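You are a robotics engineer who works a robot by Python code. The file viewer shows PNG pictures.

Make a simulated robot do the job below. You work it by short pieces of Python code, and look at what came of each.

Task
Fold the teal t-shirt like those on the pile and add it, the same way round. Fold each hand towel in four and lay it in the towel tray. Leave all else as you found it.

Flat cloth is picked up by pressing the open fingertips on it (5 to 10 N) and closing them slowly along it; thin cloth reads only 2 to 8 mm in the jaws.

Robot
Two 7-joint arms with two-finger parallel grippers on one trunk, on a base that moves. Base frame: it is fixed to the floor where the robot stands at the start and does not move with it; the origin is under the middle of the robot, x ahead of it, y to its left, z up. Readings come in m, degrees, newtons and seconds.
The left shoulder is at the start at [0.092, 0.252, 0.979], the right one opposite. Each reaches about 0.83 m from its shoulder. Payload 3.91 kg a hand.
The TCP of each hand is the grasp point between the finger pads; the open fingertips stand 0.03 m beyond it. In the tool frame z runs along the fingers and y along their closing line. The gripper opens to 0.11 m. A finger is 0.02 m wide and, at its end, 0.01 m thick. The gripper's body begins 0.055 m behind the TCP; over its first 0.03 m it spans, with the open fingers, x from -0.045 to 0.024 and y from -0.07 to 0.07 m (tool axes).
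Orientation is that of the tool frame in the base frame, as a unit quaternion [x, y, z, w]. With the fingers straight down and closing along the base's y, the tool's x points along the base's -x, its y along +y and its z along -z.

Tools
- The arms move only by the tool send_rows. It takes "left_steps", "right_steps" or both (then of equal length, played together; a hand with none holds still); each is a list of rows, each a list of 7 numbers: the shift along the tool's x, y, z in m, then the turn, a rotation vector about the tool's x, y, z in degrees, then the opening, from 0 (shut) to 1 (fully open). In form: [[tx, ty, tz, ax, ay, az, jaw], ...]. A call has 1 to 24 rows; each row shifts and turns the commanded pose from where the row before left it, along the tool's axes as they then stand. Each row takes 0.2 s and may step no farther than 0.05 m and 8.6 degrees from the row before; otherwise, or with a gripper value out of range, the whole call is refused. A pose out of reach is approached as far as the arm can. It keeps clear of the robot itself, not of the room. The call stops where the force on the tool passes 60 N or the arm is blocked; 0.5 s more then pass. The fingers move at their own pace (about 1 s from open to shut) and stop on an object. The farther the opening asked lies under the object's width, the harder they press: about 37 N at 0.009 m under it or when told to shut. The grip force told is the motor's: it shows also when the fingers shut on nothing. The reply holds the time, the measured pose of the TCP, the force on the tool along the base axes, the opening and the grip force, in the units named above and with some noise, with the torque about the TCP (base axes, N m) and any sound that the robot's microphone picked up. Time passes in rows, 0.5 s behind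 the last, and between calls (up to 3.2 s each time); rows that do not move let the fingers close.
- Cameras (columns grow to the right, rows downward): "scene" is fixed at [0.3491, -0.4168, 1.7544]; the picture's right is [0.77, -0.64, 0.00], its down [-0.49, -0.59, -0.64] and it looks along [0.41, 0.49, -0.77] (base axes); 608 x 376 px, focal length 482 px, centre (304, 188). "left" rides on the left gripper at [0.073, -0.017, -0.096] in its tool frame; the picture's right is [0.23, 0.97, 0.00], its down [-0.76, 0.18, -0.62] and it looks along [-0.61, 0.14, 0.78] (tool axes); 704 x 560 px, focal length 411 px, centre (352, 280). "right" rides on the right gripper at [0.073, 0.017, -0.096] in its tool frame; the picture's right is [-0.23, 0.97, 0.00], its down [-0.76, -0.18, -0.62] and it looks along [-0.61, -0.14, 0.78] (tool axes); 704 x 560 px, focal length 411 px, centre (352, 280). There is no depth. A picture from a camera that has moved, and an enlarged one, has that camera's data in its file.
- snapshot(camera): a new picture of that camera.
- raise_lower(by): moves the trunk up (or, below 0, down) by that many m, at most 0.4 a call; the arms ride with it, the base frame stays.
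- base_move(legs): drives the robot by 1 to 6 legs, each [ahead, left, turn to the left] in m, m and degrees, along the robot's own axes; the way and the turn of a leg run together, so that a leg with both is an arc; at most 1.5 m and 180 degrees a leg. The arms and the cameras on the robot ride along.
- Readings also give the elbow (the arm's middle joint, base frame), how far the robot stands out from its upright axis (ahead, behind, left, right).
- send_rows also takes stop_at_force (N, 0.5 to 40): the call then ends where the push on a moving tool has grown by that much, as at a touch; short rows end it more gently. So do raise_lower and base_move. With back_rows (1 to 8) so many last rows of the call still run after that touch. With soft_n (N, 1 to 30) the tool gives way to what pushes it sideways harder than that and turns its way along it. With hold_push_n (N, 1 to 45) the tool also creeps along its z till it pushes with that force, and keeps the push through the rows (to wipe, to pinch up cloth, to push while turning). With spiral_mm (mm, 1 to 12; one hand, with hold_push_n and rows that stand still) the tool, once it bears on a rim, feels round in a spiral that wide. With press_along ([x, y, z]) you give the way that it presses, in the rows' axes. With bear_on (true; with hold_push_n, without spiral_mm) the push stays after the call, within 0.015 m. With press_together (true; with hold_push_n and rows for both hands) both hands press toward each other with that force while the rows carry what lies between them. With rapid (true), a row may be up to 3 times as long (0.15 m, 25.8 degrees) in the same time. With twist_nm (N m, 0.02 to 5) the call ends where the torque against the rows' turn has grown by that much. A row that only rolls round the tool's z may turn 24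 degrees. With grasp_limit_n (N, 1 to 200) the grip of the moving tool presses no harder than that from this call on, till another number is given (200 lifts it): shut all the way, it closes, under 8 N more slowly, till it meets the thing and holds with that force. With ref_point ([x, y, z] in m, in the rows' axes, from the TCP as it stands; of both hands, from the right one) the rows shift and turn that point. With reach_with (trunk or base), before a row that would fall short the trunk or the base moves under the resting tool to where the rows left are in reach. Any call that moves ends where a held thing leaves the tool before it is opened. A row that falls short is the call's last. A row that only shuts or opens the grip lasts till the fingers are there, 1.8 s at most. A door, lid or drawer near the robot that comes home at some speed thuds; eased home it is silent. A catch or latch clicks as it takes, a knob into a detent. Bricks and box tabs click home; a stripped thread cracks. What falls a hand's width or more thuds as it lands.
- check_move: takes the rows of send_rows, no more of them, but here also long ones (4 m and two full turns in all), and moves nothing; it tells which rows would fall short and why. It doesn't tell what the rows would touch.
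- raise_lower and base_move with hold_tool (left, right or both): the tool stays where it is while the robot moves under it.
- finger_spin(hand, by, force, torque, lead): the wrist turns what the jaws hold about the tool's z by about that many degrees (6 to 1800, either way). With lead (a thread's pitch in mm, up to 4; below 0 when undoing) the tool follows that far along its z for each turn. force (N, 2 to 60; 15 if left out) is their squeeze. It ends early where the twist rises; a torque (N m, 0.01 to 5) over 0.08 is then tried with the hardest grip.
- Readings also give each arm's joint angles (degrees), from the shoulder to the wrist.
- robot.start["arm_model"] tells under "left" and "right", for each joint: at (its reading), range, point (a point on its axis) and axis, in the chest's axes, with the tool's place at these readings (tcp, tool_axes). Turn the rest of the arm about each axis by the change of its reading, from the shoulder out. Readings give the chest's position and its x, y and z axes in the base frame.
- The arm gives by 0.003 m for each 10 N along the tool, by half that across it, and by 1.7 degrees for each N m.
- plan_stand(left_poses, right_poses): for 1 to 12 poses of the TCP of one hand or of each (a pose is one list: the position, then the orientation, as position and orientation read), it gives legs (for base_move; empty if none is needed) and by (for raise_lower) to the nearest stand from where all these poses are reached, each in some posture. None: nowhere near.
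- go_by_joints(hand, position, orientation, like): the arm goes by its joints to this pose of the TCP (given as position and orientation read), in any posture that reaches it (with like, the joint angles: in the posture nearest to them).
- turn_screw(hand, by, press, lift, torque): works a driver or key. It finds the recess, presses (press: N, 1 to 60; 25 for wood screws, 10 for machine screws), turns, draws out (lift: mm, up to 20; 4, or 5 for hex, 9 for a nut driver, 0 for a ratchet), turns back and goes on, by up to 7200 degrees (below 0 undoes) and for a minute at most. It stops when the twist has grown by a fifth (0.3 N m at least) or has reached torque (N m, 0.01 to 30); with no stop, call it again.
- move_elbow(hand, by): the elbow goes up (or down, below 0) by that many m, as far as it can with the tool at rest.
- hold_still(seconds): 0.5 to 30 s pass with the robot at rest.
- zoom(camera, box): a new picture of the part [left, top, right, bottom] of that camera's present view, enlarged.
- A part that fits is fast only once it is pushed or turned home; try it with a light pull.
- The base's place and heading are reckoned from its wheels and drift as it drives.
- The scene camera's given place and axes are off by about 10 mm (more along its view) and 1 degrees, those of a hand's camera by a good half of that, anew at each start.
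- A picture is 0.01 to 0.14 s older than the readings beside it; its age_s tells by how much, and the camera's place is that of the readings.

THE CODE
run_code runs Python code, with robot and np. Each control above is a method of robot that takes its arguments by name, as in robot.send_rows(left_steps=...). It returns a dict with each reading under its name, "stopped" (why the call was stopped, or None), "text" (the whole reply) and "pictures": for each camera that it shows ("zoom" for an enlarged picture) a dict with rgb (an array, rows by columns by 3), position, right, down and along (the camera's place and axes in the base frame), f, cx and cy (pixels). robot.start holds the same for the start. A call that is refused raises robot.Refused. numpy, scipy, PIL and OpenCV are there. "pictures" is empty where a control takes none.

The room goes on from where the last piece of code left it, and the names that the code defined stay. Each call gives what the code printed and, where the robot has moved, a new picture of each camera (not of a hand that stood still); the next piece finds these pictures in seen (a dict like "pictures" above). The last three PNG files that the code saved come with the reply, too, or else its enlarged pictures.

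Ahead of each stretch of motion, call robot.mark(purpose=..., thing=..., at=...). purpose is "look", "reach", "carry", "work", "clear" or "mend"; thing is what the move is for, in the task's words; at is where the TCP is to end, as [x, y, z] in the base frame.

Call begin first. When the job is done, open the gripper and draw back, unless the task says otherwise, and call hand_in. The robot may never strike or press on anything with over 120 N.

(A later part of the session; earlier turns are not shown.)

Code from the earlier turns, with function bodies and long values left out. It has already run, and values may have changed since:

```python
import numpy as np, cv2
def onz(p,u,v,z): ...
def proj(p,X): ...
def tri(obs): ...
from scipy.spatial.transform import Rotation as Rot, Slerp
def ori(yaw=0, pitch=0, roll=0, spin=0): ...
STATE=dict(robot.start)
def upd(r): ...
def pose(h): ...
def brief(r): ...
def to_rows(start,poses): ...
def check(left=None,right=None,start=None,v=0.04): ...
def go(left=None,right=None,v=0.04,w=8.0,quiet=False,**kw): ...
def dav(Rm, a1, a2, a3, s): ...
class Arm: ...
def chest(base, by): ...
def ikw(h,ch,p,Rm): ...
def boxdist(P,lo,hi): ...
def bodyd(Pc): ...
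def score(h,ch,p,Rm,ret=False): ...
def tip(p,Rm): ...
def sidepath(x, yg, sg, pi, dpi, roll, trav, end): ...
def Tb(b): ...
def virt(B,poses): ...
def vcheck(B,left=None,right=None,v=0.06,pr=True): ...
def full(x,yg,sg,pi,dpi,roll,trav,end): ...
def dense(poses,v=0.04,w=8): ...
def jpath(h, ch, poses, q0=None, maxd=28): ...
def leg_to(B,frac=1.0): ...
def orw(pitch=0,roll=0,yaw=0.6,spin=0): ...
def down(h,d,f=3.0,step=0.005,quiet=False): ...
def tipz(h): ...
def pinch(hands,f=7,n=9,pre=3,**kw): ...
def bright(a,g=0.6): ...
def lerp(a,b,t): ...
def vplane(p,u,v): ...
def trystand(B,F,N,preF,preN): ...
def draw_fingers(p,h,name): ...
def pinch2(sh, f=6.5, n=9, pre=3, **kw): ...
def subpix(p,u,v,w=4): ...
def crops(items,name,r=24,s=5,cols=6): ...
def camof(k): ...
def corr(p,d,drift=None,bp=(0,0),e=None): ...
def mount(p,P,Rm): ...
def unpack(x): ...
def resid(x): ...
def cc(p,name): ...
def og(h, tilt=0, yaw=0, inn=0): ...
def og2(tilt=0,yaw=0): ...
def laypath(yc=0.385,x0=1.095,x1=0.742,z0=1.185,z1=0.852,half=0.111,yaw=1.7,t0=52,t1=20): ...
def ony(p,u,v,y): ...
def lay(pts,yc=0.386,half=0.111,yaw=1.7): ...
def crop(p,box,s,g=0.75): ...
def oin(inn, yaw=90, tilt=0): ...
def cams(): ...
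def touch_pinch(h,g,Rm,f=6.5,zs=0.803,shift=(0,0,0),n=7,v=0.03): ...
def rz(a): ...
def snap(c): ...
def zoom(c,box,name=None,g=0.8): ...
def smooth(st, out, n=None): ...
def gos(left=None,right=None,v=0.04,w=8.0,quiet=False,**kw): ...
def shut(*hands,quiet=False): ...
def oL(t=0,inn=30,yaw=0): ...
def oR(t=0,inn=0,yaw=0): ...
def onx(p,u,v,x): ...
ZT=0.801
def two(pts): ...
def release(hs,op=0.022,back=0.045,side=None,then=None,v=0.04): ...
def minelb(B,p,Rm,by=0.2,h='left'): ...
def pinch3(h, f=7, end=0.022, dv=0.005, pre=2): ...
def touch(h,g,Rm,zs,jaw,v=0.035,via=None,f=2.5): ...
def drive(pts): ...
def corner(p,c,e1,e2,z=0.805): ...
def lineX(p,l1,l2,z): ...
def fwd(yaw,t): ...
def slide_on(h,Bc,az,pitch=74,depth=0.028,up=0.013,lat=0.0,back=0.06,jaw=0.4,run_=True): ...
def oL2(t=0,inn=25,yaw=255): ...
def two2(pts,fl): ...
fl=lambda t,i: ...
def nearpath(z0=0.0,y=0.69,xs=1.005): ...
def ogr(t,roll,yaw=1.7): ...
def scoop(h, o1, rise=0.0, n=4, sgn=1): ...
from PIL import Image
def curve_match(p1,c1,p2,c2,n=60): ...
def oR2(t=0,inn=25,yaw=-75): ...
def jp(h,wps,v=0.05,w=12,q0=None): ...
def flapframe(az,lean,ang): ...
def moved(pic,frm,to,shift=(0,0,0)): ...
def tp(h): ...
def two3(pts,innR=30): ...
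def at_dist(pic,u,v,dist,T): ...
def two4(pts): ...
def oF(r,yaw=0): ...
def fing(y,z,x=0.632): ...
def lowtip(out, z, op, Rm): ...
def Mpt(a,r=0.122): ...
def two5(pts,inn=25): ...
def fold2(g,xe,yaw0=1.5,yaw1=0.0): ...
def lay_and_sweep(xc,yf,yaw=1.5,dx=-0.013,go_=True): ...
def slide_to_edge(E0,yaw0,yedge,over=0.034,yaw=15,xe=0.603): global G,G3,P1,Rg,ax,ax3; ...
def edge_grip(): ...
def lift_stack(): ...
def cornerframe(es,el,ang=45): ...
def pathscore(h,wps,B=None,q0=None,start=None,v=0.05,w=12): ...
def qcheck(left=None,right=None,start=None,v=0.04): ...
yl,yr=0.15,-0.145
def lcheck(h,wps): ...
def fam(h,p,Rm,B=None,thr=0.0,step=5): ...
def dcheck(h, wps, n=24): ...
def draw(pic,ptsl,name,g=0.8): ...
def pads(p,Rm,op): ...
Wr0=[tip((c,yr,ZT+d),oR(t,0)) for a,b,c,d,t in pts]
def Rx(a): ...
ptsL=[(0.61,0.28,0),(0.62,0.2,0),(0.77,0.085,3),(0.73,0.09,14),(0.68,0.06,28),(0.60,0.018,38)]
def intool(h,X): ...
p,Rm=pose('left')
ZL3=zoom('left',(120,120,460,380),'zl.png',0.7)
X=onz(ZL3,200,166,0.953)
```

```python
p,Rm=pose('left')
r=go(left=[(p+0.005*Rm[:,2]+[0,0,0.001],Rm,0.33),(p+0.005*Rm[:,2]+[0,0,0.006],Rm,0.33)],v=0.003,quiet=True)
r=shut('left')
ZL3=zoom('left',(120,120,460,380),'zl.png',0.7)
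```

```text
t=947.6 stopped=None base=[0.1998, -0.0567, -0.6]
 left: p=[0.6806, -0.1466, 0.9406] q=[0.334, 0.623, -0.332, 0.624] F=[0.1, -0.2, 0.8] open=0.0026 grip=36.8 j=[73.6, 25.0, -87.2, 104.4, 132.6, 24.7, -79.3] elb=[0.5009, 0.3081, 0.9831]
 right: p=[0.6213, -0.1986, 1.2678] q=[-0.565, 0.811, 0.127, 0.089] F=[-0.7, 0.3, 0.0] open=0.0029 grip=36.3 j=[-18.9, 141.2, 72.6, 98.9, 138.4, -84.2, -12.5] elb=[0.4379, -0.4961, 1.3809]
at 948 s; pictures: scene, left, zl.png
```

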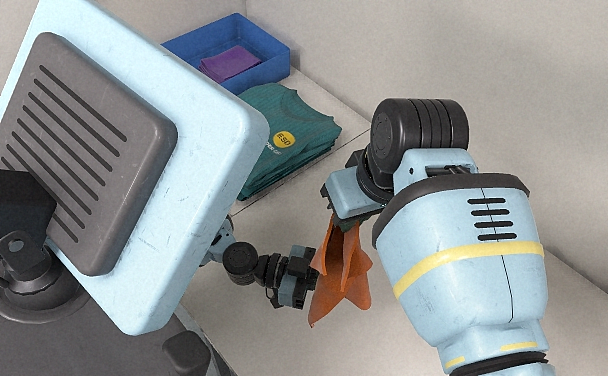

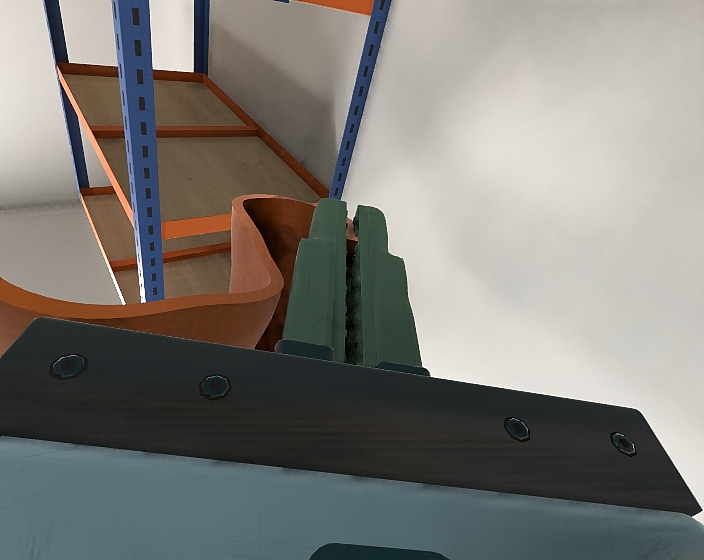

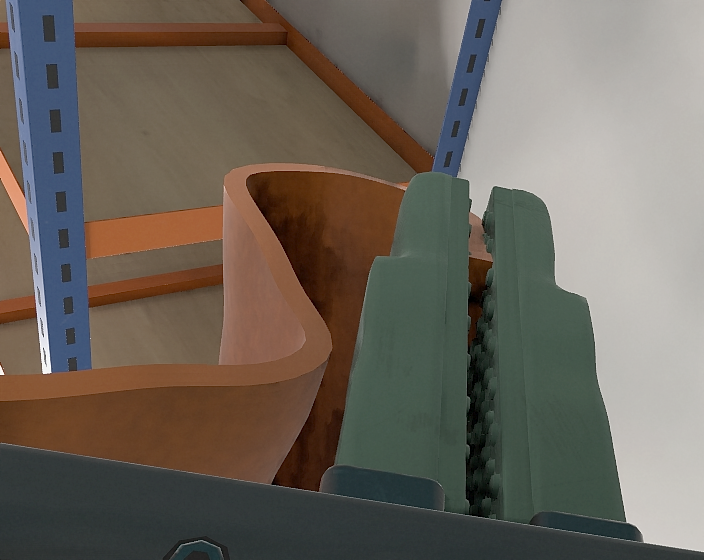

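```python
for z in (0.928,0.931): print(intool('left',onz(ZL3,480,262,z)))
WL=[tip((0.665,-0.06,1.09),ori(-72,52)),tip((0.62,0.05,1.235),ori(-90,10))]
WR=[tip((0.60,-0.26,1.16),ori(72,36)),tip((0.575,-0.14,1.03),ori(75,58))]
RR=[tip((0.53,-0.32,1.01),ori(72,72))]
print(lcheck('right',WR+RR+[tip((0.58,-0.05,0.92),ori(70,72))]+Wr0))
c=check(left=WL,right=WR)
c2=check(right=WR+RR)
```

```text
[ 0.013 -0.001 -0.031]
[ 0.01  -0.    -0.026]
right hand would fall short: row 4, 5, 6, 7, 8, 9, 10 (row 4: joint 1, 5 at its end (1 is at the shoulder); short by 0.17 m and 2.0 degrees; another posture of the arm reaches the last pose; with reach_with the robot looks for a place from which the rows are i
every row is in reach
every row is in reach
at 949 s; pictures: scene
```

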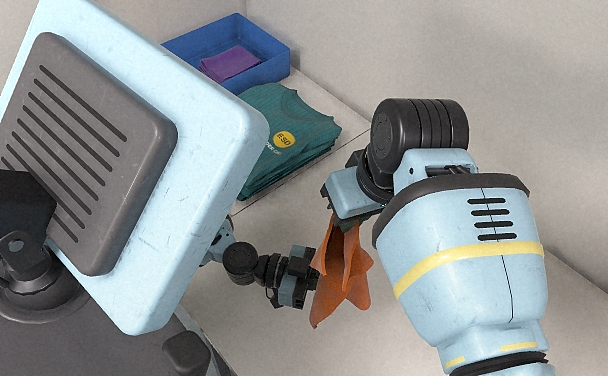

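```python
ok=[]
for x in (0.46,0.5,0.54):
  for y in (-0.3,-0.36,-0.42):
    for z in (0.98,1.05,1.12):
      for az in (50,72):
        t=lcheck('right',WR+[tip((x,y,z),ori(az,74)),tip((0.55,-0.2,0.93),ori(70,72)),tip((0.6,-0.0,0.92),ori(70,72))]+Wr0)
        if 'every' in t: ok.append((x,y,z,az))
print(ok)
ok=[]
for x in (0.5,0.53,0.56):
  for y in (-0.22,-0.28):
    for z in (1.1,1.2):
      for az in (50,72):
        t=lcheck('right',[tip((x,y,z),ori(az,70)),tip((0.56,-0.14,1.03),ori(70,72)),tip((0.55,-0.22,0.95),ori(70,72)),tip((0.6,-0.0,0.92),ori(70,72))]+Wr0)
        if 'every' in t: ok.append((x,y,z,az))
print(ok)
```

```text
[]
[]
at 949 s; pictures: scene
```

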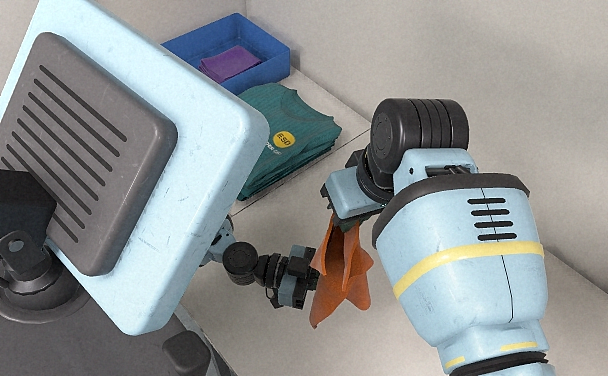

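```python
def l2check(WL,WR):
    n=max(len(WL),len(WR)); WL=WL+[WL[-1]]*(n-len(WL)); WR=WR+[WR[-1]]*(n-len(WR))
    r=robot.check_move(left_steps=to_rows(pose('left'),[(*w[:2],0.5) for w in WL]),right_steps=to_rows(pose('right'),[(*w[:2],0.5) for w in WR])); return r['text'][:300]
WL0=[tip((a,yl,ZT+b),oL2(t,0,270)) for a,b,t in ptsL]
ok=[]
for x in (0.46,0.5,0.54):
  for y in (-0.26,-0.32,-0.4):
    for z in (0.98,1.05,1.12):
      for az in (50,72):
        t=l2check(WL+[WL[-1]]*3+WL0,WR+[tip((x,y,z),ori(az,74)),tip((0.55,-0.15,0.93),ori(70,72)),tip((0.6,-0.0,0.92),ori(70,72))]+Wr0)
        if 'every' in t: ok.append((x,y,z,az))
print(ok,t)
ok=[]
for x in (0.5,0.53,0.56):
  for y in (-0.22,-0.28):
    for z in (1.1,1.2):
      for az in (50,72):
        t=l2check(WL+[WL[-1]]*2+WL0,[tip((x,y,z),ori(az,70)),tip((0.56,-0.14,1.03),ori(70,72)),tip((0.55,-0.22,0.95),ori(70,72)),tip((0.6,-0.0,0.92),ori(70,72))]+Wr0)
        if 'every' in t: ok.append((x,y,z,az))
print(ok,t)
```

```text
[(0.46, -0.32, 0.98, 72), (0.46, -0.4, 0.98, 72), (0.46, -0.4, 1.05, 72), (0.46, -0.4, 1.12, 72), (0.5, -0.26, 0.98, 72), (0.5, -0.32, 0.98, 72), (0.5, -0.32, 1.05, 72), (0.5, -0.4, 0.98, 72), (0.5, -0.4, 1.05, 72), (0.5, -0.4, 1.12, 72), (0.54, -0.32, 0.98, 72), (0.54, -0.4, 0.98, 50), (0.54, -0.4, 0.98, 72), (0.54, -0.4, 1.05, 50), (0.54, -0.4, 1.12, 50)] right hand would fall short: row 4, 5, 6, 7, 8, 9, 10, 11 (row 4: joint 1, 5 at its end (1 is at the shoulder); short by 0.08 m and 0.0 degrees; another posture of the arm reaches the last pose; with reach_with the robot looks for a place from which the rows are in reach)
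[] right hand would fall short: row 2, 3, 4, 5, 6, 7, 8, 9, 10 (row 2: joint 4 at its end (1 is at the shoulder); short by 0.074 m and 1.0 degrees; another posture of the arm reaches the last pose; with reach_with the robot looks for a place from which the rows are in reach)
at 949 s; pictures: scene
```

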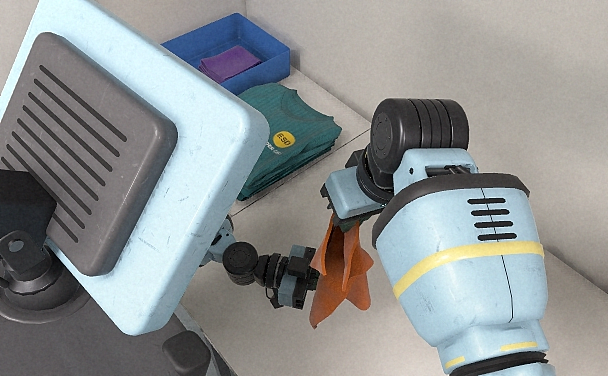

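```python
robot.mark(purpose='work',thing='orange hand towel',at=[float(v) for v in WL[-1][0]])
r=gos(left=WL,right=WR,v=0.03,w=6.5)
if not r['stopped']:
    robot.mark(purpose='clear',thing='orange hand towel',at=[0.49,-0.38,1.0])
    p,Rm=pose('right')
    W=[(p,Rm,0.3),(p,Rm,0.4),(p-0.06*Rm[:,2],Rm,0.4),tip((0.50,-0.35,0.99),ori(72,74))+(0.4,)]
    c=check(right=W)
    if 'every row' in c['text']: r=go(right=W,v=[0.03,0.03,0.02,0.035],w=6); robot.hold_still(seconds=2)
    HR=snap('right'); Image.fromarray(bright(HR['rgb'],0.7)).save('r.png')
```

```text
t=954.2 stopped=None base=[0.1998, -0.0567, -0.6]
 left: p=[0.6189, 0.0568, 1.2642] q=[0.704, 0.705, -0.062, 0.063] F=[-0.3, -0.3, 0.0] open=0.0026 grip=37.5 j=[160.2, 32.5, -104.8, 97.5, 135.2, -88.3, -26.8] elb=[0.4601, 0.3488, 1.3919]
 right: p=[0.568, -0.1648, 1.046] q=[-0.533, 0.693, 0.296, 0.385] F=[-0.7, 0.7, 0.3] open=0.0029 grip=36.2 j=[-43.0, 117.3, 55.3, 139.6, 93.2, -15.5, -6.3] elb=[0.4131, -0.5941, 1.2349]
every row is in reach
t=957.6 stopped=None base=[0.1997, -0.0567, -0.6]
 left: p=[0.6188, 0.0567, 1.264] q=[0.704, 0.705, -0.062, 0.063] F=[-0.2, -0.2, 0.1] open=0.0026 grip=36.6 j=[160.2, 32.5, -104.9, 97.6, 135.2, -88.1, -26.8] elb=[0.4601, 0.3488, 1.3919]
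 right: p=[0.4906, -0.3777, 0.9983] q=[-0.47, 0.646, 0.354, 0.486] F=[-1.4, 0.6, 0.3] open=0.044 grip=0.1 j=[-42.7, 63.1, 47.7, 128.9, 144.7, -54.3, -88.3] elb=[0.137, -0.6129, 1.1052]
at 960 s; pictures: scene, right, left, r.png
```

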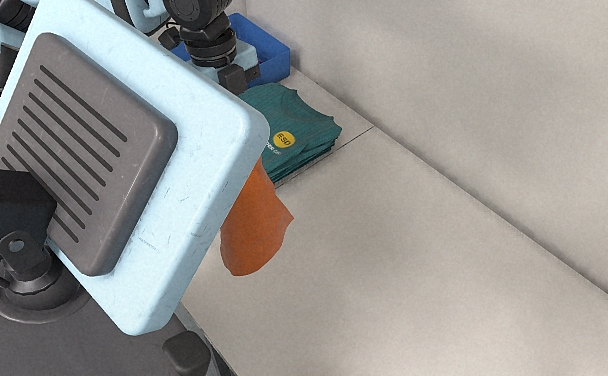

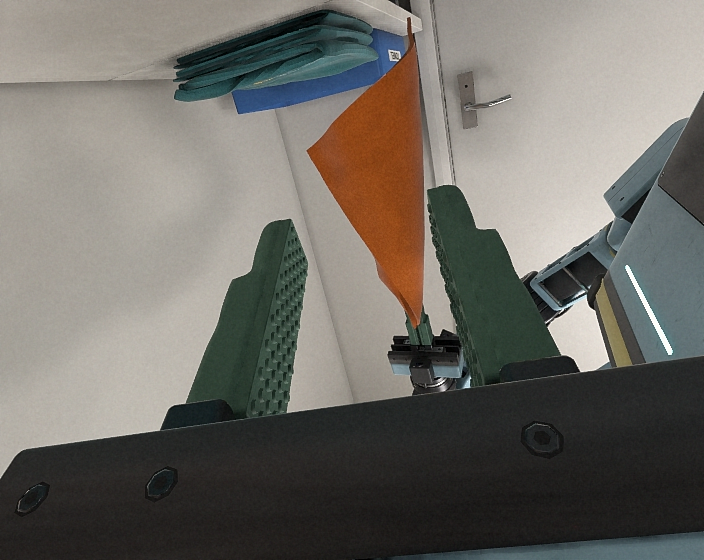

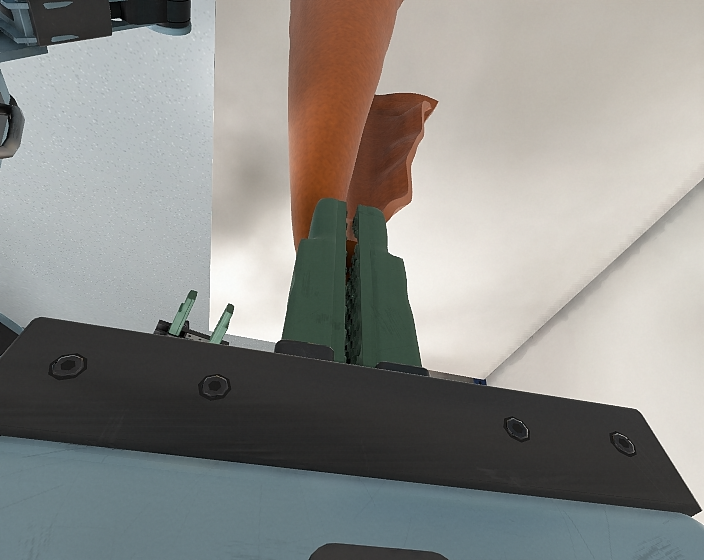

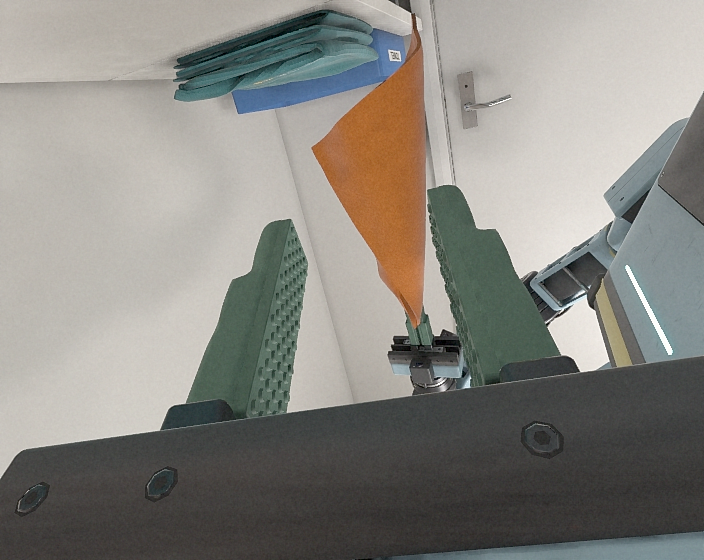

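```python
ZR=zoom('right',(270,0,480,220),'zr.png',0.7)
ZL=zoom('left',(280,30,480,240),'zl.png',0.7)
ZS=zoom('scene',(200,150,320,290),'zs.png',0.7)
HL=snap('left'); HR=snap('right'); HS=snap('scene')
A,e=tri([(HR,311,149),(HL,437,101)]); print(A,e,np.linalg.norm(A-tp('left')),proj(HS,A))
print(tp('left'))
```

```text
[0.702 0.002 0.982] [array([-0.4,  0.4]), array([-0.5, -0.6])] 0.2700838733547873 [298.301 228.781]
[0.619 0.051 1.234]
at 963 s; pictures: zr.png, zl.png, zs.png
```

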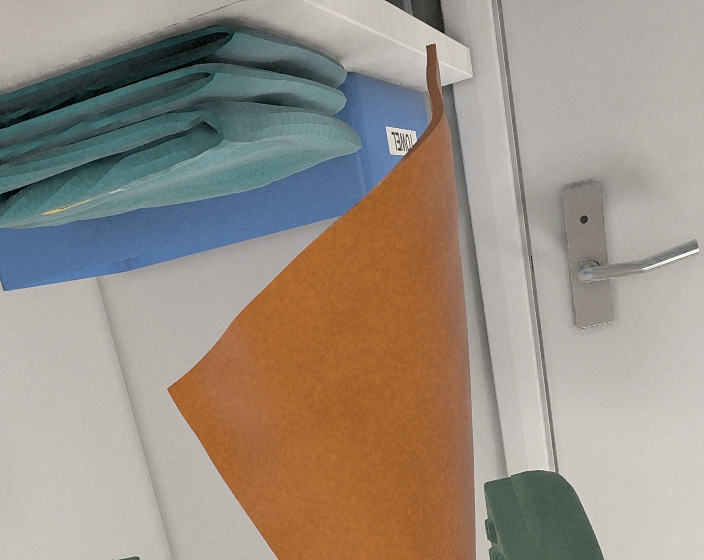

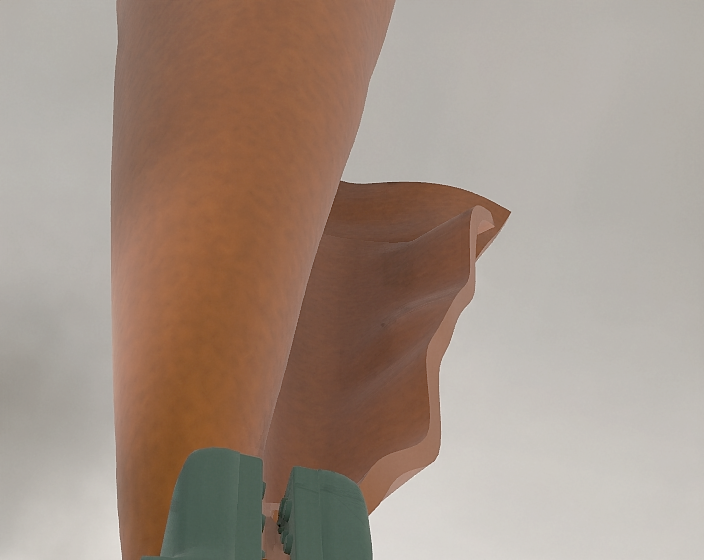

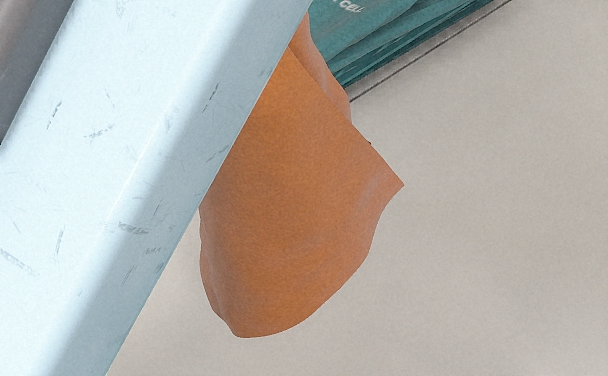

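```python
sR=[(167,390),(190,369),(215,345),(240,312),(270,281),(300,252),(330,226),(360,200),(410,150),(435,115),(432,45)]
sL=[(511,211),(480,195),(440,184),(400,182),(370,183),(340,182)]
curve_match(ZL,sL,ZR,sR,300)
sS=[(404,184),(385,210),(373,238),(366,262),(340,293),(310,320),(280,334),(245,338)]
print('scene');curve_match(ZR,sR,ZS,sS,300)
lR=[(167,390),(200,440),(240,505),(277,560)]
lL=[(511,211),(495,235),(478,258),(472,290),(440,340)]
print('long');curve_match(ZR,lR,ZL,lL,300)
```

```text
(511, 211) [ 0.708 -0.004  0.983] 0.8 (173, 385)
(480, 195) [ 0.697 -0.004  0.978] 0.9 (188, 370)
(440, 184) [ 0.684 -0.007  0.971] 0.5 (207, 353)
(400, 182) [ 0.671 -0.012  0.965] 0.8 (222, 336)
(370, 183) [ 0.662 -0.017  0.96 ] 0.0 (233, 321)
(340, 182) [ 0.652 -0.021  0.955] 0.0 (246, 306)
scene
(167, 390) [0.72  0.019 0.985] 15.7 (404, 184)
(190, 369) [0.711 0.022 0.979] 0.2 (398, 192)
(215, 345) [0.691 0.017 0.97 ] 0.2 (382, 217)
(240, 312) [0.667 0.004 0.957] 0.0 (368, 255)
(270, 281) [ 0.647 -0.001  0.947] 0.3 (350, 281)
(300, 252) [ 0.63  -0.001  0.939] 0.3 (332, 300)
(330, 226) [ 0.614 -0.     0.932] 0.4 (314, 316)
(360, 200) [0.6   0.005 0.925] 0.5 (295, 327)
(410, 150) [0.579 0.023 0.91 ] 0.4 (260, 336)
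(435, 115) [0.571 0.035 0.898] 7.2 (245, 338)
(432, 45) [0.575 0.05  0.87 ] 19.6 (245, 338)
long
(167, 390) [ 0.705 -0.016  0.984] 0.0 (490, 241)
(200, 440) [ 0.696 -0.012  1.01 ] 0.0 (477, 263)
(240, 505) [ 0.688 -0.004  1.046] 0.0 (472, 290)
(277, 560) [0.677 0.    1.078] 0.0 (448, 328)
at 963 s; pictures: none, as the robot has not moved
```

```python
A0=np.array([0.706,-0.002,0.983]); T0=tp('left'); rot=-88
T1=np.array([0.665,0.075,1.235]); Rz=lambda a:Rot.from_euler('z',a,degrees=True).as_matrix()
A1=T1+Rz(rot)@(A0-T0); az=192+rot; print(A1,az)
Rg=ori(az,68); a_=Rg[:,2]
fin=tip(A1+0.028*a_-0.018*Rg[:,0],Rg); mid=(fin[0]-0.11*a_,Rg)
WL=[tip(T1,ori(-90+rot,10))]
print(l2check(WL*2+[tip((0.62,0.14,1.12),ori(-110,0))]+WL0,[mid,fin,tip((0.61,-0.12,1.05),ori(95,25))]+Wr0))
c=check(left=WL,right=[mid])
```

```text
[ 0.615 -0.014  0.984] 104
every row is in reach
every row is in reach
at 963 s; pictures: scene
```

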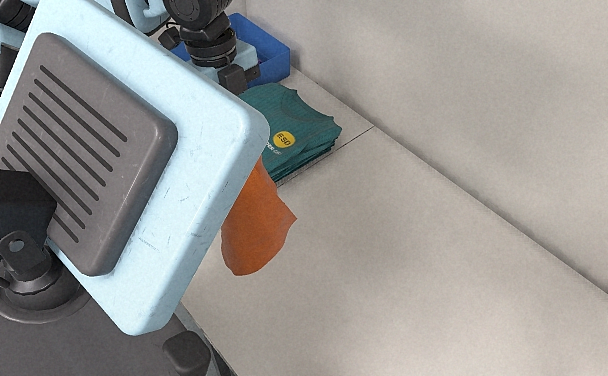

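```python
robot.mark(purpose='reach',thing='orange hand towel',at=[float(v) for v in fin[0]])
r=gos(left=WL,right=[(*mid,0.4)],v=0.025,w=4.5); robot.hold_still(seconds=2)
HL=snap('left'); HR=snap('right'); HS=snap('scene')
Image.fromarray(bright(HR['rgb'],0.7)).save('r.png'); Image.fromarray(bright(HL['rgb'],0.7)).save('l.png')
print(proj(HR,A1),proj(HL,A1))
```

```text
t=969.9 stopped=None base=[0.1998, -0.0567, -0.6]
 left: p=[0.6708, 0.0748, 1.2649] q=[0.996, 0.017, -0.088, 0.003] F=[-0.3, 0.0, -0.1] open=0.0026 grip=37.6 j=[146.3, 24.1, -94.2, 76.6, 127.6, -111.2, -119.1] elb=[0.5191, 0.3029, 1.352]
 right: p=[0.6394, -0.1087, 1.0422] q=[0.652, -0.511, -0.442, -0.344] F=[-1.1, 0.4, 0.0] open=0.044 grip=0.0 j=[-61.5, 136.1, 70.7, 104.9, 165.1, -42.2, -89.4] elb=[0.5071, -0.5199, 1.196]
[354.358 106.883] [437.68  106.409]
at 972 s; pictures: scene, right, left, r.png, l.png
```

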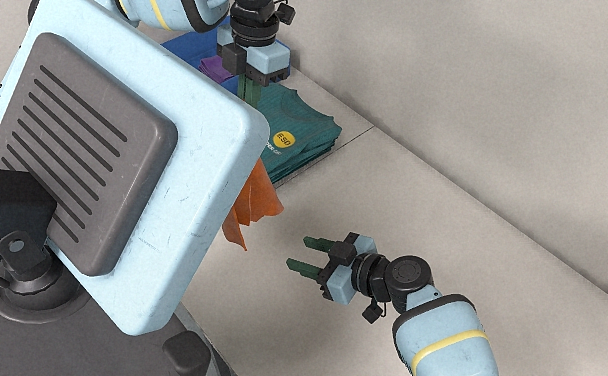

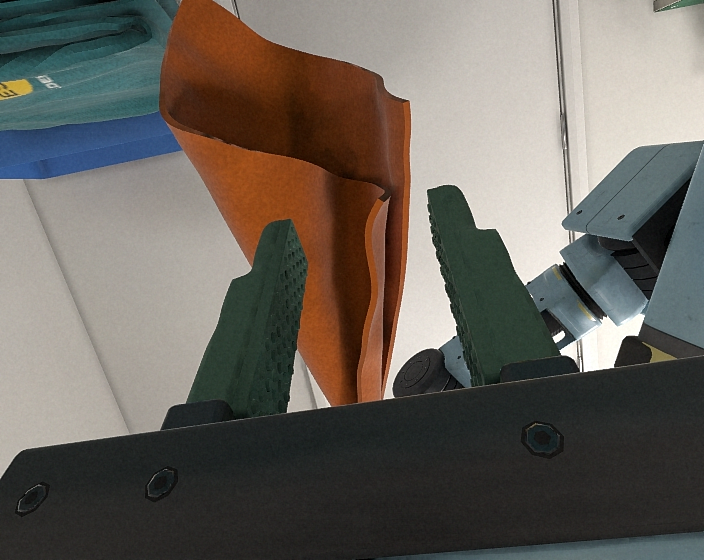

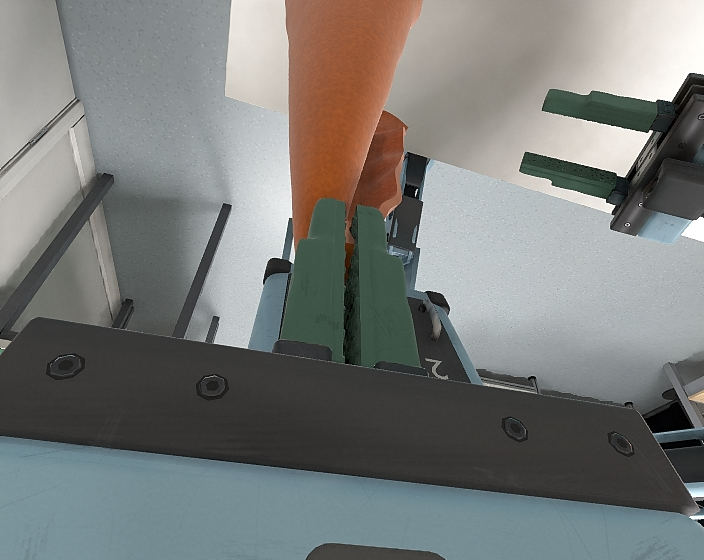

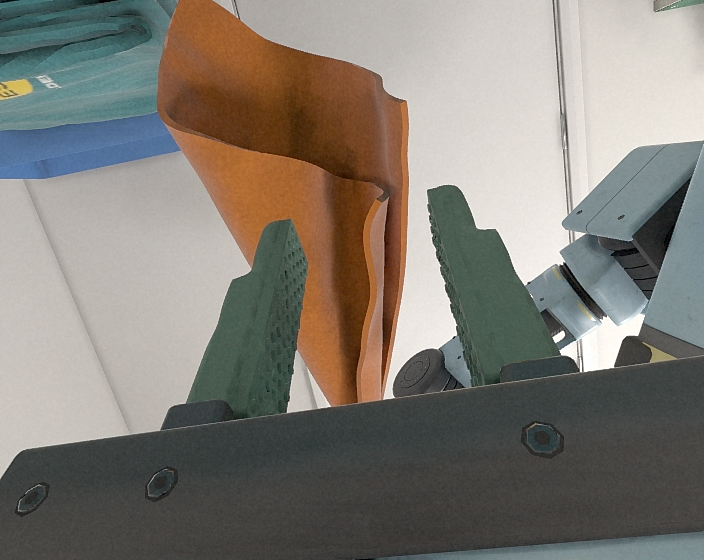

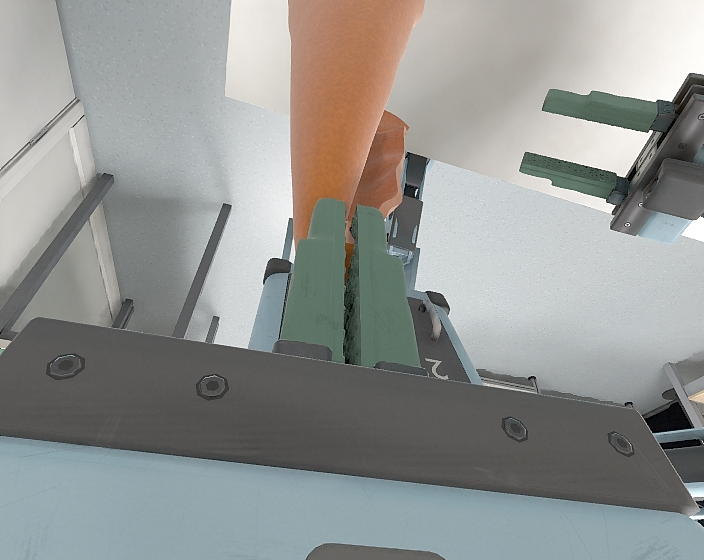

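```python
ZR=zoom('right',(220,30,470,260),'zr.png',0.7)
ZL=zoom('left',(330,80,470,230),'zl.png',0.7)
ZS=zoom('scene',(200,150,320,270),'zs.png',0.7)
T=tp('left')
A,e=tri([(HR,405,102),(HL,408,127)]); print(A,e,np.linalg.norm(A-T),proj(HS,A))
A_,e=tri([(HR,405,102),(HS,246,250)]); print(A_,e,np.linalg.norm(A_-T))
D,e=tri([(HR,388,197),(HS,283,208)]); print(D,e,np.linalg.norm(D-T),proj(HL,D))
```

```text
[0.586 0.004 0.984] [array([-3.9, -1.1]), array([-0.2,  2.4])] 0.2732657387468807 [249.218 260.012]
[0.586 0.02  0.986] [array([-10.5,   8.9]), array([-1.9,  3.5])] 0.26702252246006336
[0.638 0.003 1.049] [array([-53.4,  46.9]), array([-12.6,  17.6])] 0.20161720304515876 [438.604 111.195]
at 974 s; pictures: zr.png, zl.png, zs.png
```

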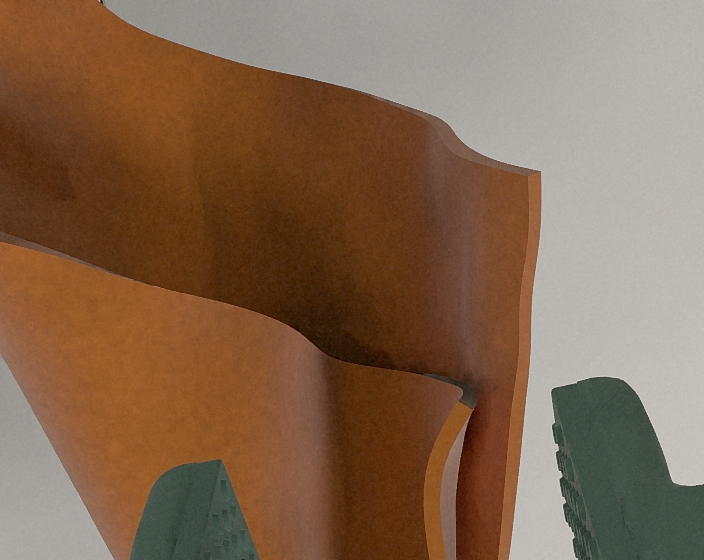

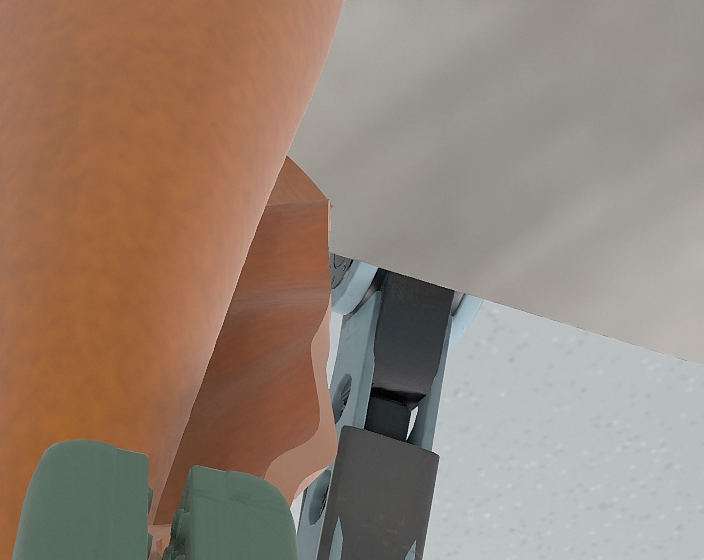

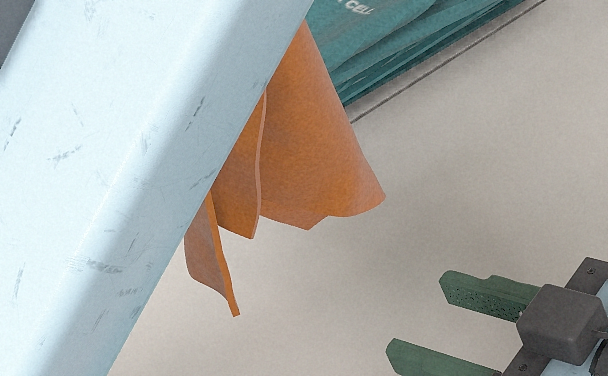

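```python
robot.hold_still(seconds=1.5)
HL=snap('left'); HR=snap('right'); HS=snap('scene')
ZR=zoom('right',(220,30,470,260),'zr.png',0.7)
ZL=zoom('left',(330,80,470,230),'zl.png',0.7)
ZS=zoom('scene',(200,150,320,270),'zs.png',0.7)
Ae=np.array([0.588,0.008,0.984])
for az in (60,80,100):
    Rg=ori(az,68); a_=Rg[:,2]
    fin=tip(Ae+0.028*a_-0.018*Rg[:,0],Rg); mid=(fin[0]-0.06*a_,Rg)
    print(az,l2check([pose('left')]*2+[tip((0.62,0.14,1.12),ori(-110,0))]+WL0,[mid,fin,tip((0.61,-0.12,1.05),ori(95,25))]+Wr0)[:200])
    fam('right',*fin,thr=0.02,step=6)
```

```text
60 right hand would fall short: row 1, 2, 3, 4, 5, 6, 7, 8, 9 (row 1: joint 2, 5 at its end (1 is at the shoulder); short by 0.017 m and 7.0 degrees; another posture of the arm reaches the last pose; wit
158 [  66   25  -67  131 -157   54 -147] 0.022 [ 0.47 -0.43  0.96]
219 [ 118   23 -118  131   -4  -45  101] 0.045 [ 0.56 -0.42  1.2 ]
225 [ 90  29 -90 131  13 -47  61] 0.045 [ 0.53 -0.45  1.06]
231 [ 62  23 -63 131  24 -56  27] 0.042 [ 0.46 -0.42  0.94]
--
80 right hand would fall short: row 2, 3, 4, 5, 6, 7, 8, 9 (row 2: joint 2, 5 at its end (1 is at the shoulder); short by 0.032 m and 0.0 degrees; another posture of the arm reaches the last pose; with r
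144 [ 128   22 -128  123  140   19  -47] 0.065 [ 0.56 -0.42  1.25]
153 [  87   33  -83  123 -126   28 -164] 0.025 [ 0.52 -0.47  1.05]
218 [ 120   27 -119  123  -18  -15  106] 0.07 [ 0.56 -0.44  1.21]
224 [ 92  33 -89 123  50 -25  22] 0.07 [ 0.52 -0.47  1.08]
230 [ 64  26 -58 123  59 -47  -5] 0.057 [ 0.47 -0.43  0.96]
--
100 right hand would fall short: row 2, 3, 4, 5, 6, 7, 8, 9 (row 2: joint 1, 2 at its end (1 is at the shoulder); short by 0.027 m and 0.0 degrees; another posture of the arm reaches the last pose; with r
144 [ 125   23 -125  111   31   17   53] 0.075 [ 0.56 -0.42  1.23]
150 [100  31 -95 111 -56  24 128] 0.109 [ 0.54 -0.46  1.11]
156 [ 74  26 -63 111 -84  48 142] 0.095 [ 0.5  -0.43  1.  ]
212 [ 137   12 -140  111   67   30   25] 0.022 [ 0.56 -0.36  1.3 ]
221 [ 105   30 -100  111  133  -21  -59] 0.104 [ 0.55 -0.45  1.13]
227 [ 78  28 -68 111  99 -44 -38] 0.109 [ 0.51 -0.44  1.01]
233 [ 57  14 -42 111  83 -70 -38] 0.021 [ 0.45 -0.37  0.92]
--
at 975 s; pictures: scene, zr.png, zl.png, zs.png
```

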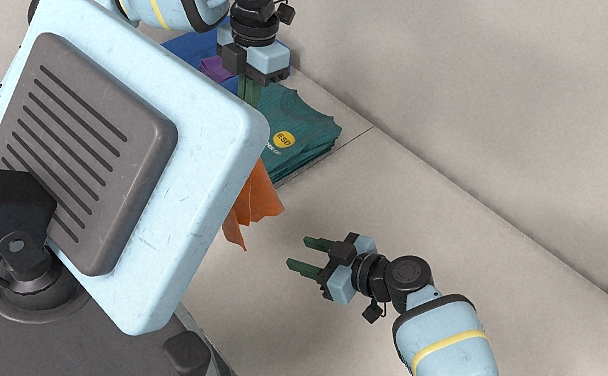

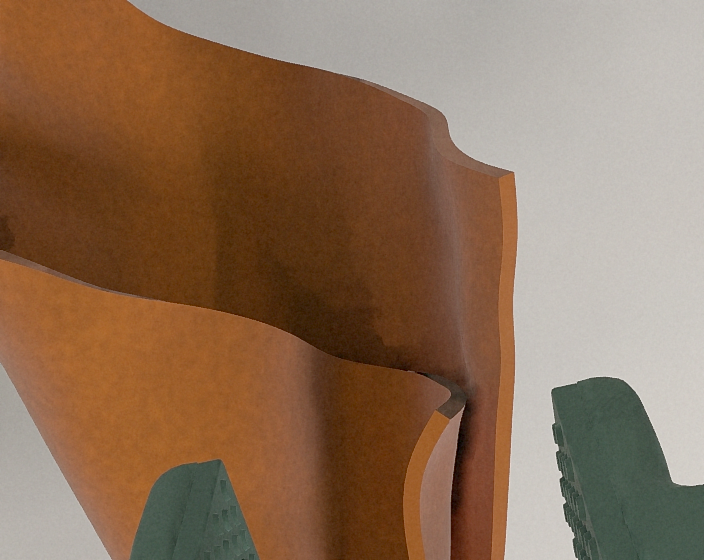

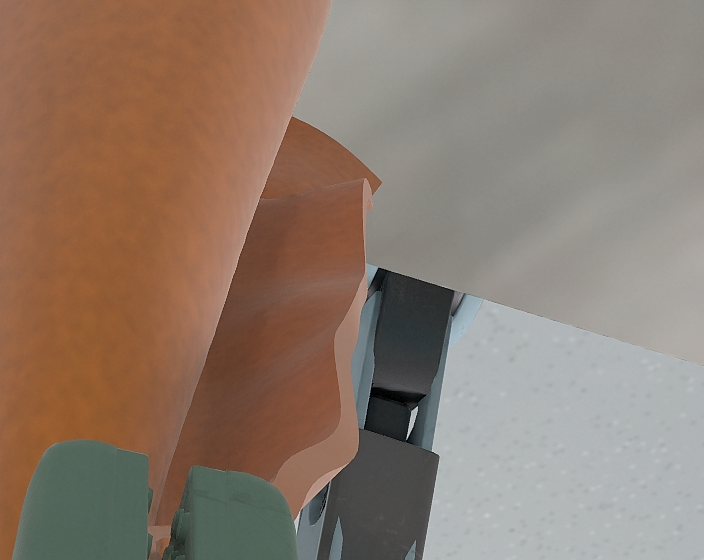

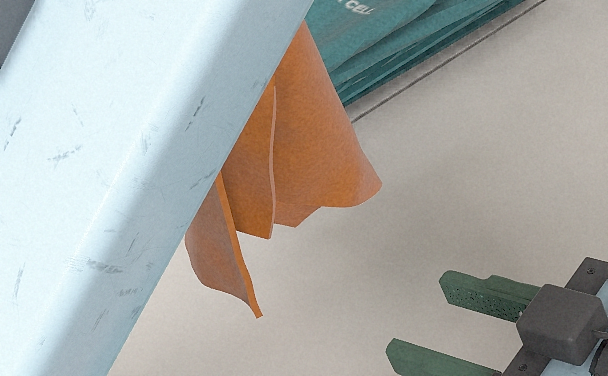

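```python
def fk(h,q):
    M=robot.start['arm_model'][h]; Rt=np.eye(3); t=np.zeros(3); P=[]
    for a,p,q0_,qi in zip(M['axis'],M['point'],M['at'],q):
        a=np.array(a); p=np.array(p); P.append(Rt@p+t)
        Ri=Rot.from_rotvec(a/np.linalg.norm(a)*np.radians(qi-q0_)).as_matrix()
        t=Rt@(p-Ri@p)+t; Rt=Rt@Ri
    c=np.array(STATE['chest position']); C=np.array(STATE['chest axes']).T
    return C@(Rt@np.array(M['tcp'])+t)+c, C@Rt@np.array(M['tool_axes']).T, [C@x+c for x in P]
qn=np.array(STATE['right_joint angles']); print(fk('right',qn)[0],pose('right')[0],fk('right',qn)[1][:,2],pose('right')[1][:,2])
Ae,e=tri([(ZR,507,175),(ZL,381,184)]); print(Ae,e)
curve_match(ZR,[(507,175),(475,163),(450,145),(440,120),(410,98),(360,78),(300,68)],ZL,[(381,184),(360,162),(335,140),(310,125),(292,117)],200)
curve_match(ZR,[(507,175),(475,163),(450,145),(440,120),(410,98),(360,78),(300,68)],ZS,[(259,318),(247,303),(225,293),(200,283),(190,272),(185,240)],200)
Rg=ori(92,68); a_=Rg[:,2]
fin=tip(Ae+0.028*a_-0.018*Rg[:,0],Rg); mid=(fin[0]-0.11*a_,Rg)
fam('right',*mid,thr=0.02,step=4)
```

```text
[ 0.64  -0.109  1.042] [ 0.639 -0.109  1.042] [-0.224  0.901 -0.371] [-0.225  0.9   -0.373]
[0.584 0.004 0.984] [array([-9. , -2.6]), array([-0.6,  8.4])]
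(507, 175) [0.584 0.004 0.984] 17.8 (381, 184)
(475, 163) [0.588 0.008 0.981] 0.0 (367, 169)
(450, 145) [0.59  0.018 0.975] 0.0 (335, 140)
(440, 120) [0.589 0.026 0.968] 0.0 (303, 122)
(410, 98) [0.591 0.029 0.963] 30.1 (292, 117)
(360, 78) [0.596 0.029 0.959] 82.8 (292, 117)
(300, 68) [0.603 0.029 0.957] 143.5 (292, 117)
(507, 175) [0.584 0.018 0.987] 42.7 (259, 318)
(475, 163) [0.575 0.069 0.976] 28.6 (200, 283)
(450, 145) [0.579 0.074 0.969] 21.1 (201, 283)
(440, 120) [0.58  0.078 0.962] 25.3 (200, 283)
(410, 98) [0.584 0.084 0.953] 16.4 (200, 283)
(360, 78) [0.595 0.08  0.944] 0.0 (217, 290)
(300, 68) [0.604 0.133 0.927] 0.0 (186, 246)
0 [-45 137  51 124  19  17  64] 0.034 [ 0.49 -0.52  1.26]
143 [ -41  140   45  124 -146  -19 -129] 0.024 [ 0.5  -0.51  1.28]
147 [ 119   49 -110  124  -31   19  110] 0.066 [ 0.48 -0.55  1.19]
151 [ 92  51 -79 124 -65  32 138] 0.066 [ 0.47 -0.55  1.1 ]
155 [ 69  43 -51 124 -80  50 147] 0.066 [ 0.45 -0.52  1.02]
159 [ 55  31 -32 124 -89  68 149] 0.045 [ 0.43 -0.47  0.95]
219 [ 119   49 -110  124  149  -19  -70] 0.05 [ 0.48 -0.55  1.19]
223 [ 92  51 -79 124 115 -32 -42] 0.066 [ 0.47 -0.55  1.1 ]
227 [ 69  43 -51 124 100 -50 -33] 0.066 [ 0.45 -0.52  1.02]
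231 [ 55  31 -32 124  91 -68 -31] 0.045 [ 0.43 -0.47  0.95]
--
at 975 s; pictures: none, as the robot has not moved
```

```python
Rg=ori(84,64); a_=Rg[:,2]
fin=tip(Ae+0.028*a_-0.016*Rg[:,0],Rg); mid=(fin[0]-0.10*a_,Rg)
Q,s,E,W_=score('right',chest(STATE['robot x, y, heading'],0.2),*mid,True)
k=np.where((s>0.03)&(Q[:,1]<90)&(Q[:,5]<0))[0]
for i in k[::2]:
    P=np.array([ (lambda o:o[0]+0.03*o[1][:,2])(fk('right',qn+(Q[i]-qn)*t)) for t in np.linspace(0,1,21)])
    print(np.round(Q[i]),round(s[i],3),'min',P.min(0),'max',P.max(0),'dev',round(np.linalg.norm(P-np.linspace(P[0],P[-1],21),axis=1).max(),2))
```

```text
[ 129.   45. -120.  131.  100.   -5.  -13.] 0.042 min [ 0.579 -0.404  1.008] max [ 0.698 -0.052  1.047] dev 0.34
[ 117.   49. -107.  131.   91.  -14.   -8.] 0.042 min [ 0.579 -0.399  0.998] max [ 0.692 -0.052  1.037] dev 0.34
[104.  50. -92. 131.  88. -24.  -8.] 0.042 min [ 0.579 -0.393  0.99 ] max [ 0.684 -0.052  1.031] dev 0.33
[ 91.  49. -76. 131.  86. -33.  -9.] 0.042 min [ 0.579 -0.385  0.98 ] max [ 0.677 -0.052  1.031] dev 0.32
[ 78.  46. -63. 131.  83. -42. -11.] 0.042 min [ 0.579 -0.38   0.97 ] max [ 0.67  -0.052  1.031] dev 0.32
[ 68.  41. -51. 131.  81. -52. -12.] 0.042 min [ 0.579 -0.378  0.96 ] max [ 0.663 -0.052  1.031] dev 0.31
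[ 60.  35. -41. 131.  79. -61. -14.] 0.042 min [ 0.579 -0.379  0.949] max [ 0.658 -0.052  1.031] dev 0.32
[ 54.  28. -33. 131.  76. -70. -17.] 0.036 min [ 0.579 -0.383  0.937] max [ 0.655 -0.052  1.031] dev 0.32
at 975 s; pictures: none, as the robot has not moved
```

```python
robot.mark(purpose='reach',thing='orange hand towel',at=[float(v) for v in fin[0]])
try:
    r=upd(robot.go_by_joints(hand='right',position=[float(v) for v in mid[0]],orientation=[float(v) for v in Rot.from_matrix(Rg).as_quat()],like=[91,49,-76,131,86,-33,-9])); brief(r)
except robot.Refused as ex:
    print('refused',ex)
```

```text
t=981.8 stopped=None base=[0.1998, -0.0567, -0.6]
 left: p=[0.6708, 0.0751, 1.2648] q=[0.996, 0.017, -0.088, 0.003] F=[-0.5, -0.3, 0.1] open=0.0026 grip=37.4 j=[146.6, 24.2, -95.1, 76.6, 128.0, -110.7, -119.5] elb=[0.5169, 0.303, 1.3551]
 right: p=[0.5756, -0.0805, 1.0431] q=[-0.567, 0.631, 0.354, 0.394] F=[-1.2, 0.4, 0.5] open=0.044 grip=0.1 j=[89.6, 49.7, -75.5, 131.7, 85.4, -33.7, -9.2] elb=[0.4701, -0.5441, 1.0949]
at 982 s; pictures: scene, right
```

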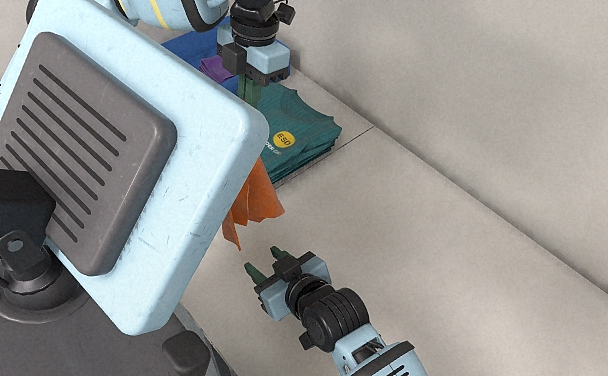

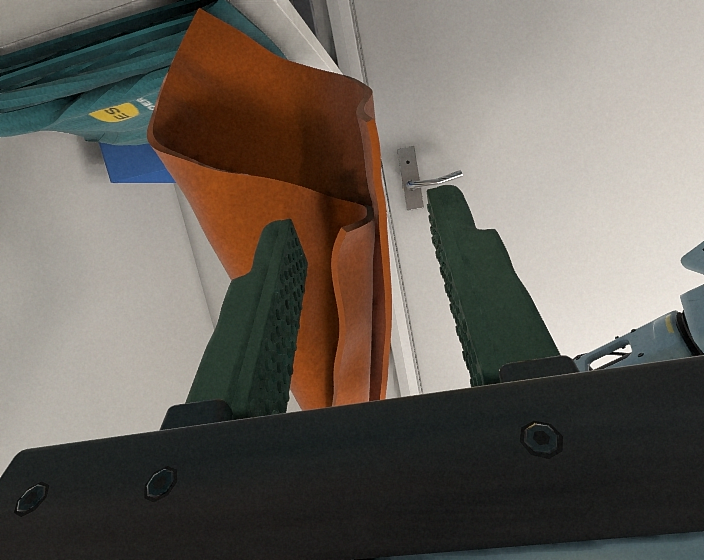

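```python
ZR=zoom('right',(270,50,470,260),'zr.png',0.7)
ZL=zoom('left',(330,80,470,230),'zl.png',0.7)
ZR1=zoom('right',(270,50,470,260),'zr1.png',0.7)
print(proj(ZR,Ae),proj(ZL,Ae))
```

```text
[311.591 183.057] [381.194 193.59 ]
at 982 s; pictures: zr.png, zl.png, zr1.png
```

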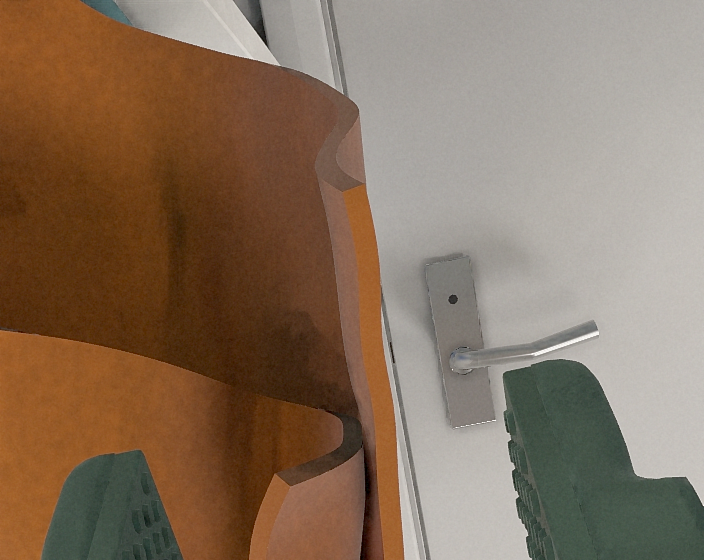

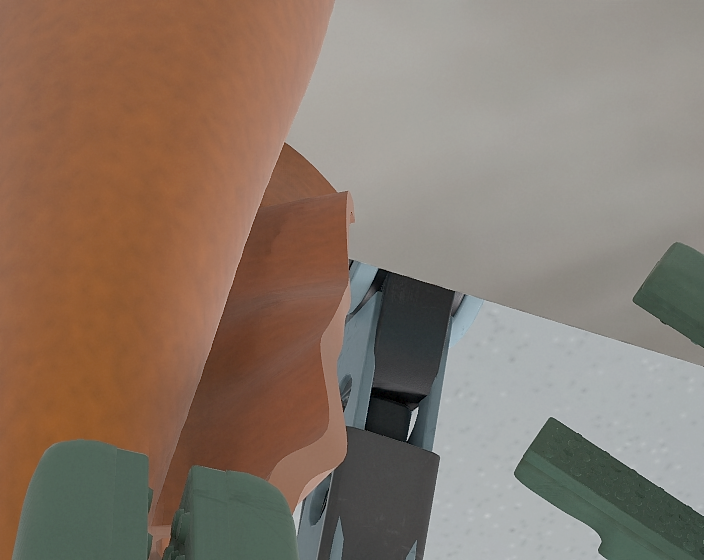

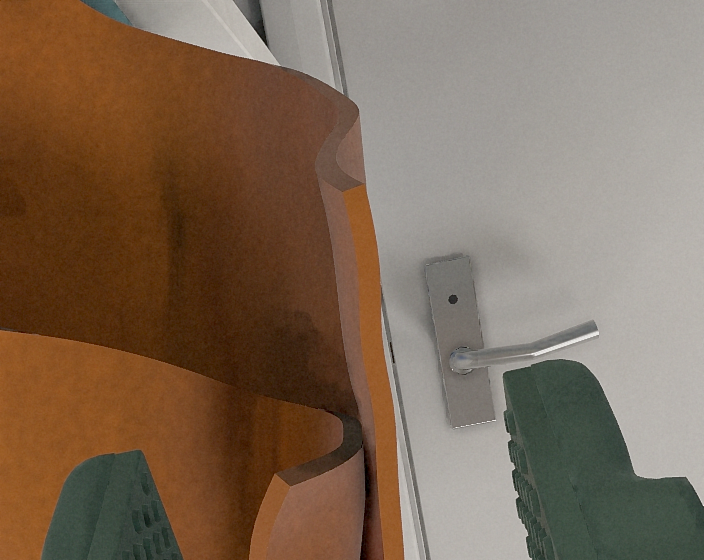

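```python
A,e=tri([(ZR,354,188),(ZL,350,205)]); print(A,e,intool('right',A))
D,e=tri([(ZR,284,480),(HR,378,197)]); print('D',D,e,intool('right',D))
Rg=ori(86,64); a_=Rg[:,2]
fin=tip(A+0.028*a_-0.016*Rg[:,0],Rg); mid=(fin[0]-0.045*a_,Rg)
c=check(right=[mid,fin])
ZRa=ZR
if 'every row' in c['text']:
    r=go(right=[(*mid,0.36)],v=0.015,w=4)
    ZR=zoom('right',(270,90,470,300),'zr.png',0.7); ZL=zoom('left',(330,60,530,230),'zl.png',0.7)
```

```text
[0.579 0.01  0.985] [array([-4.1, -0.9]), array([-1.4,  2.8])] [0.012 0.006 0.077]
D [0.605 0.022 1.033] [array([-1.5, -9. ]), array([0.6, 3.1])] [-0.037 -0.018  0.069]
every row is in reach
t=983.2 stopped=None base=[0.1998, -0.0567, -0.6]
 left: p=[0.6708, 0.0752, 1.265] q=[0.996, 0.017, -0.088, 0.003] F=[-0.5, -0.3, 0.2] open=0.0026 grip=36.9 j=[146.6, 24.1, -95.1, 76.6, 128.0, -110.7, -119.5] elb=[0.5169, 0.303, 1.3551]
 right: p=[0.5762, -0.0247, 1.0202] q=[-0.578, 0.621, 0.361, 0.387] F=[-1.2, 0.4, 0.3] open=0.0409 grip=0.1 j=[87.7, 38.8, -77.9, 126.4, 76.0, -34.2, -3.9] elb=[0.5031, -0.4959, 1.0689]
at 983 s; pictures: scene, right, zr.png, zl.png
```

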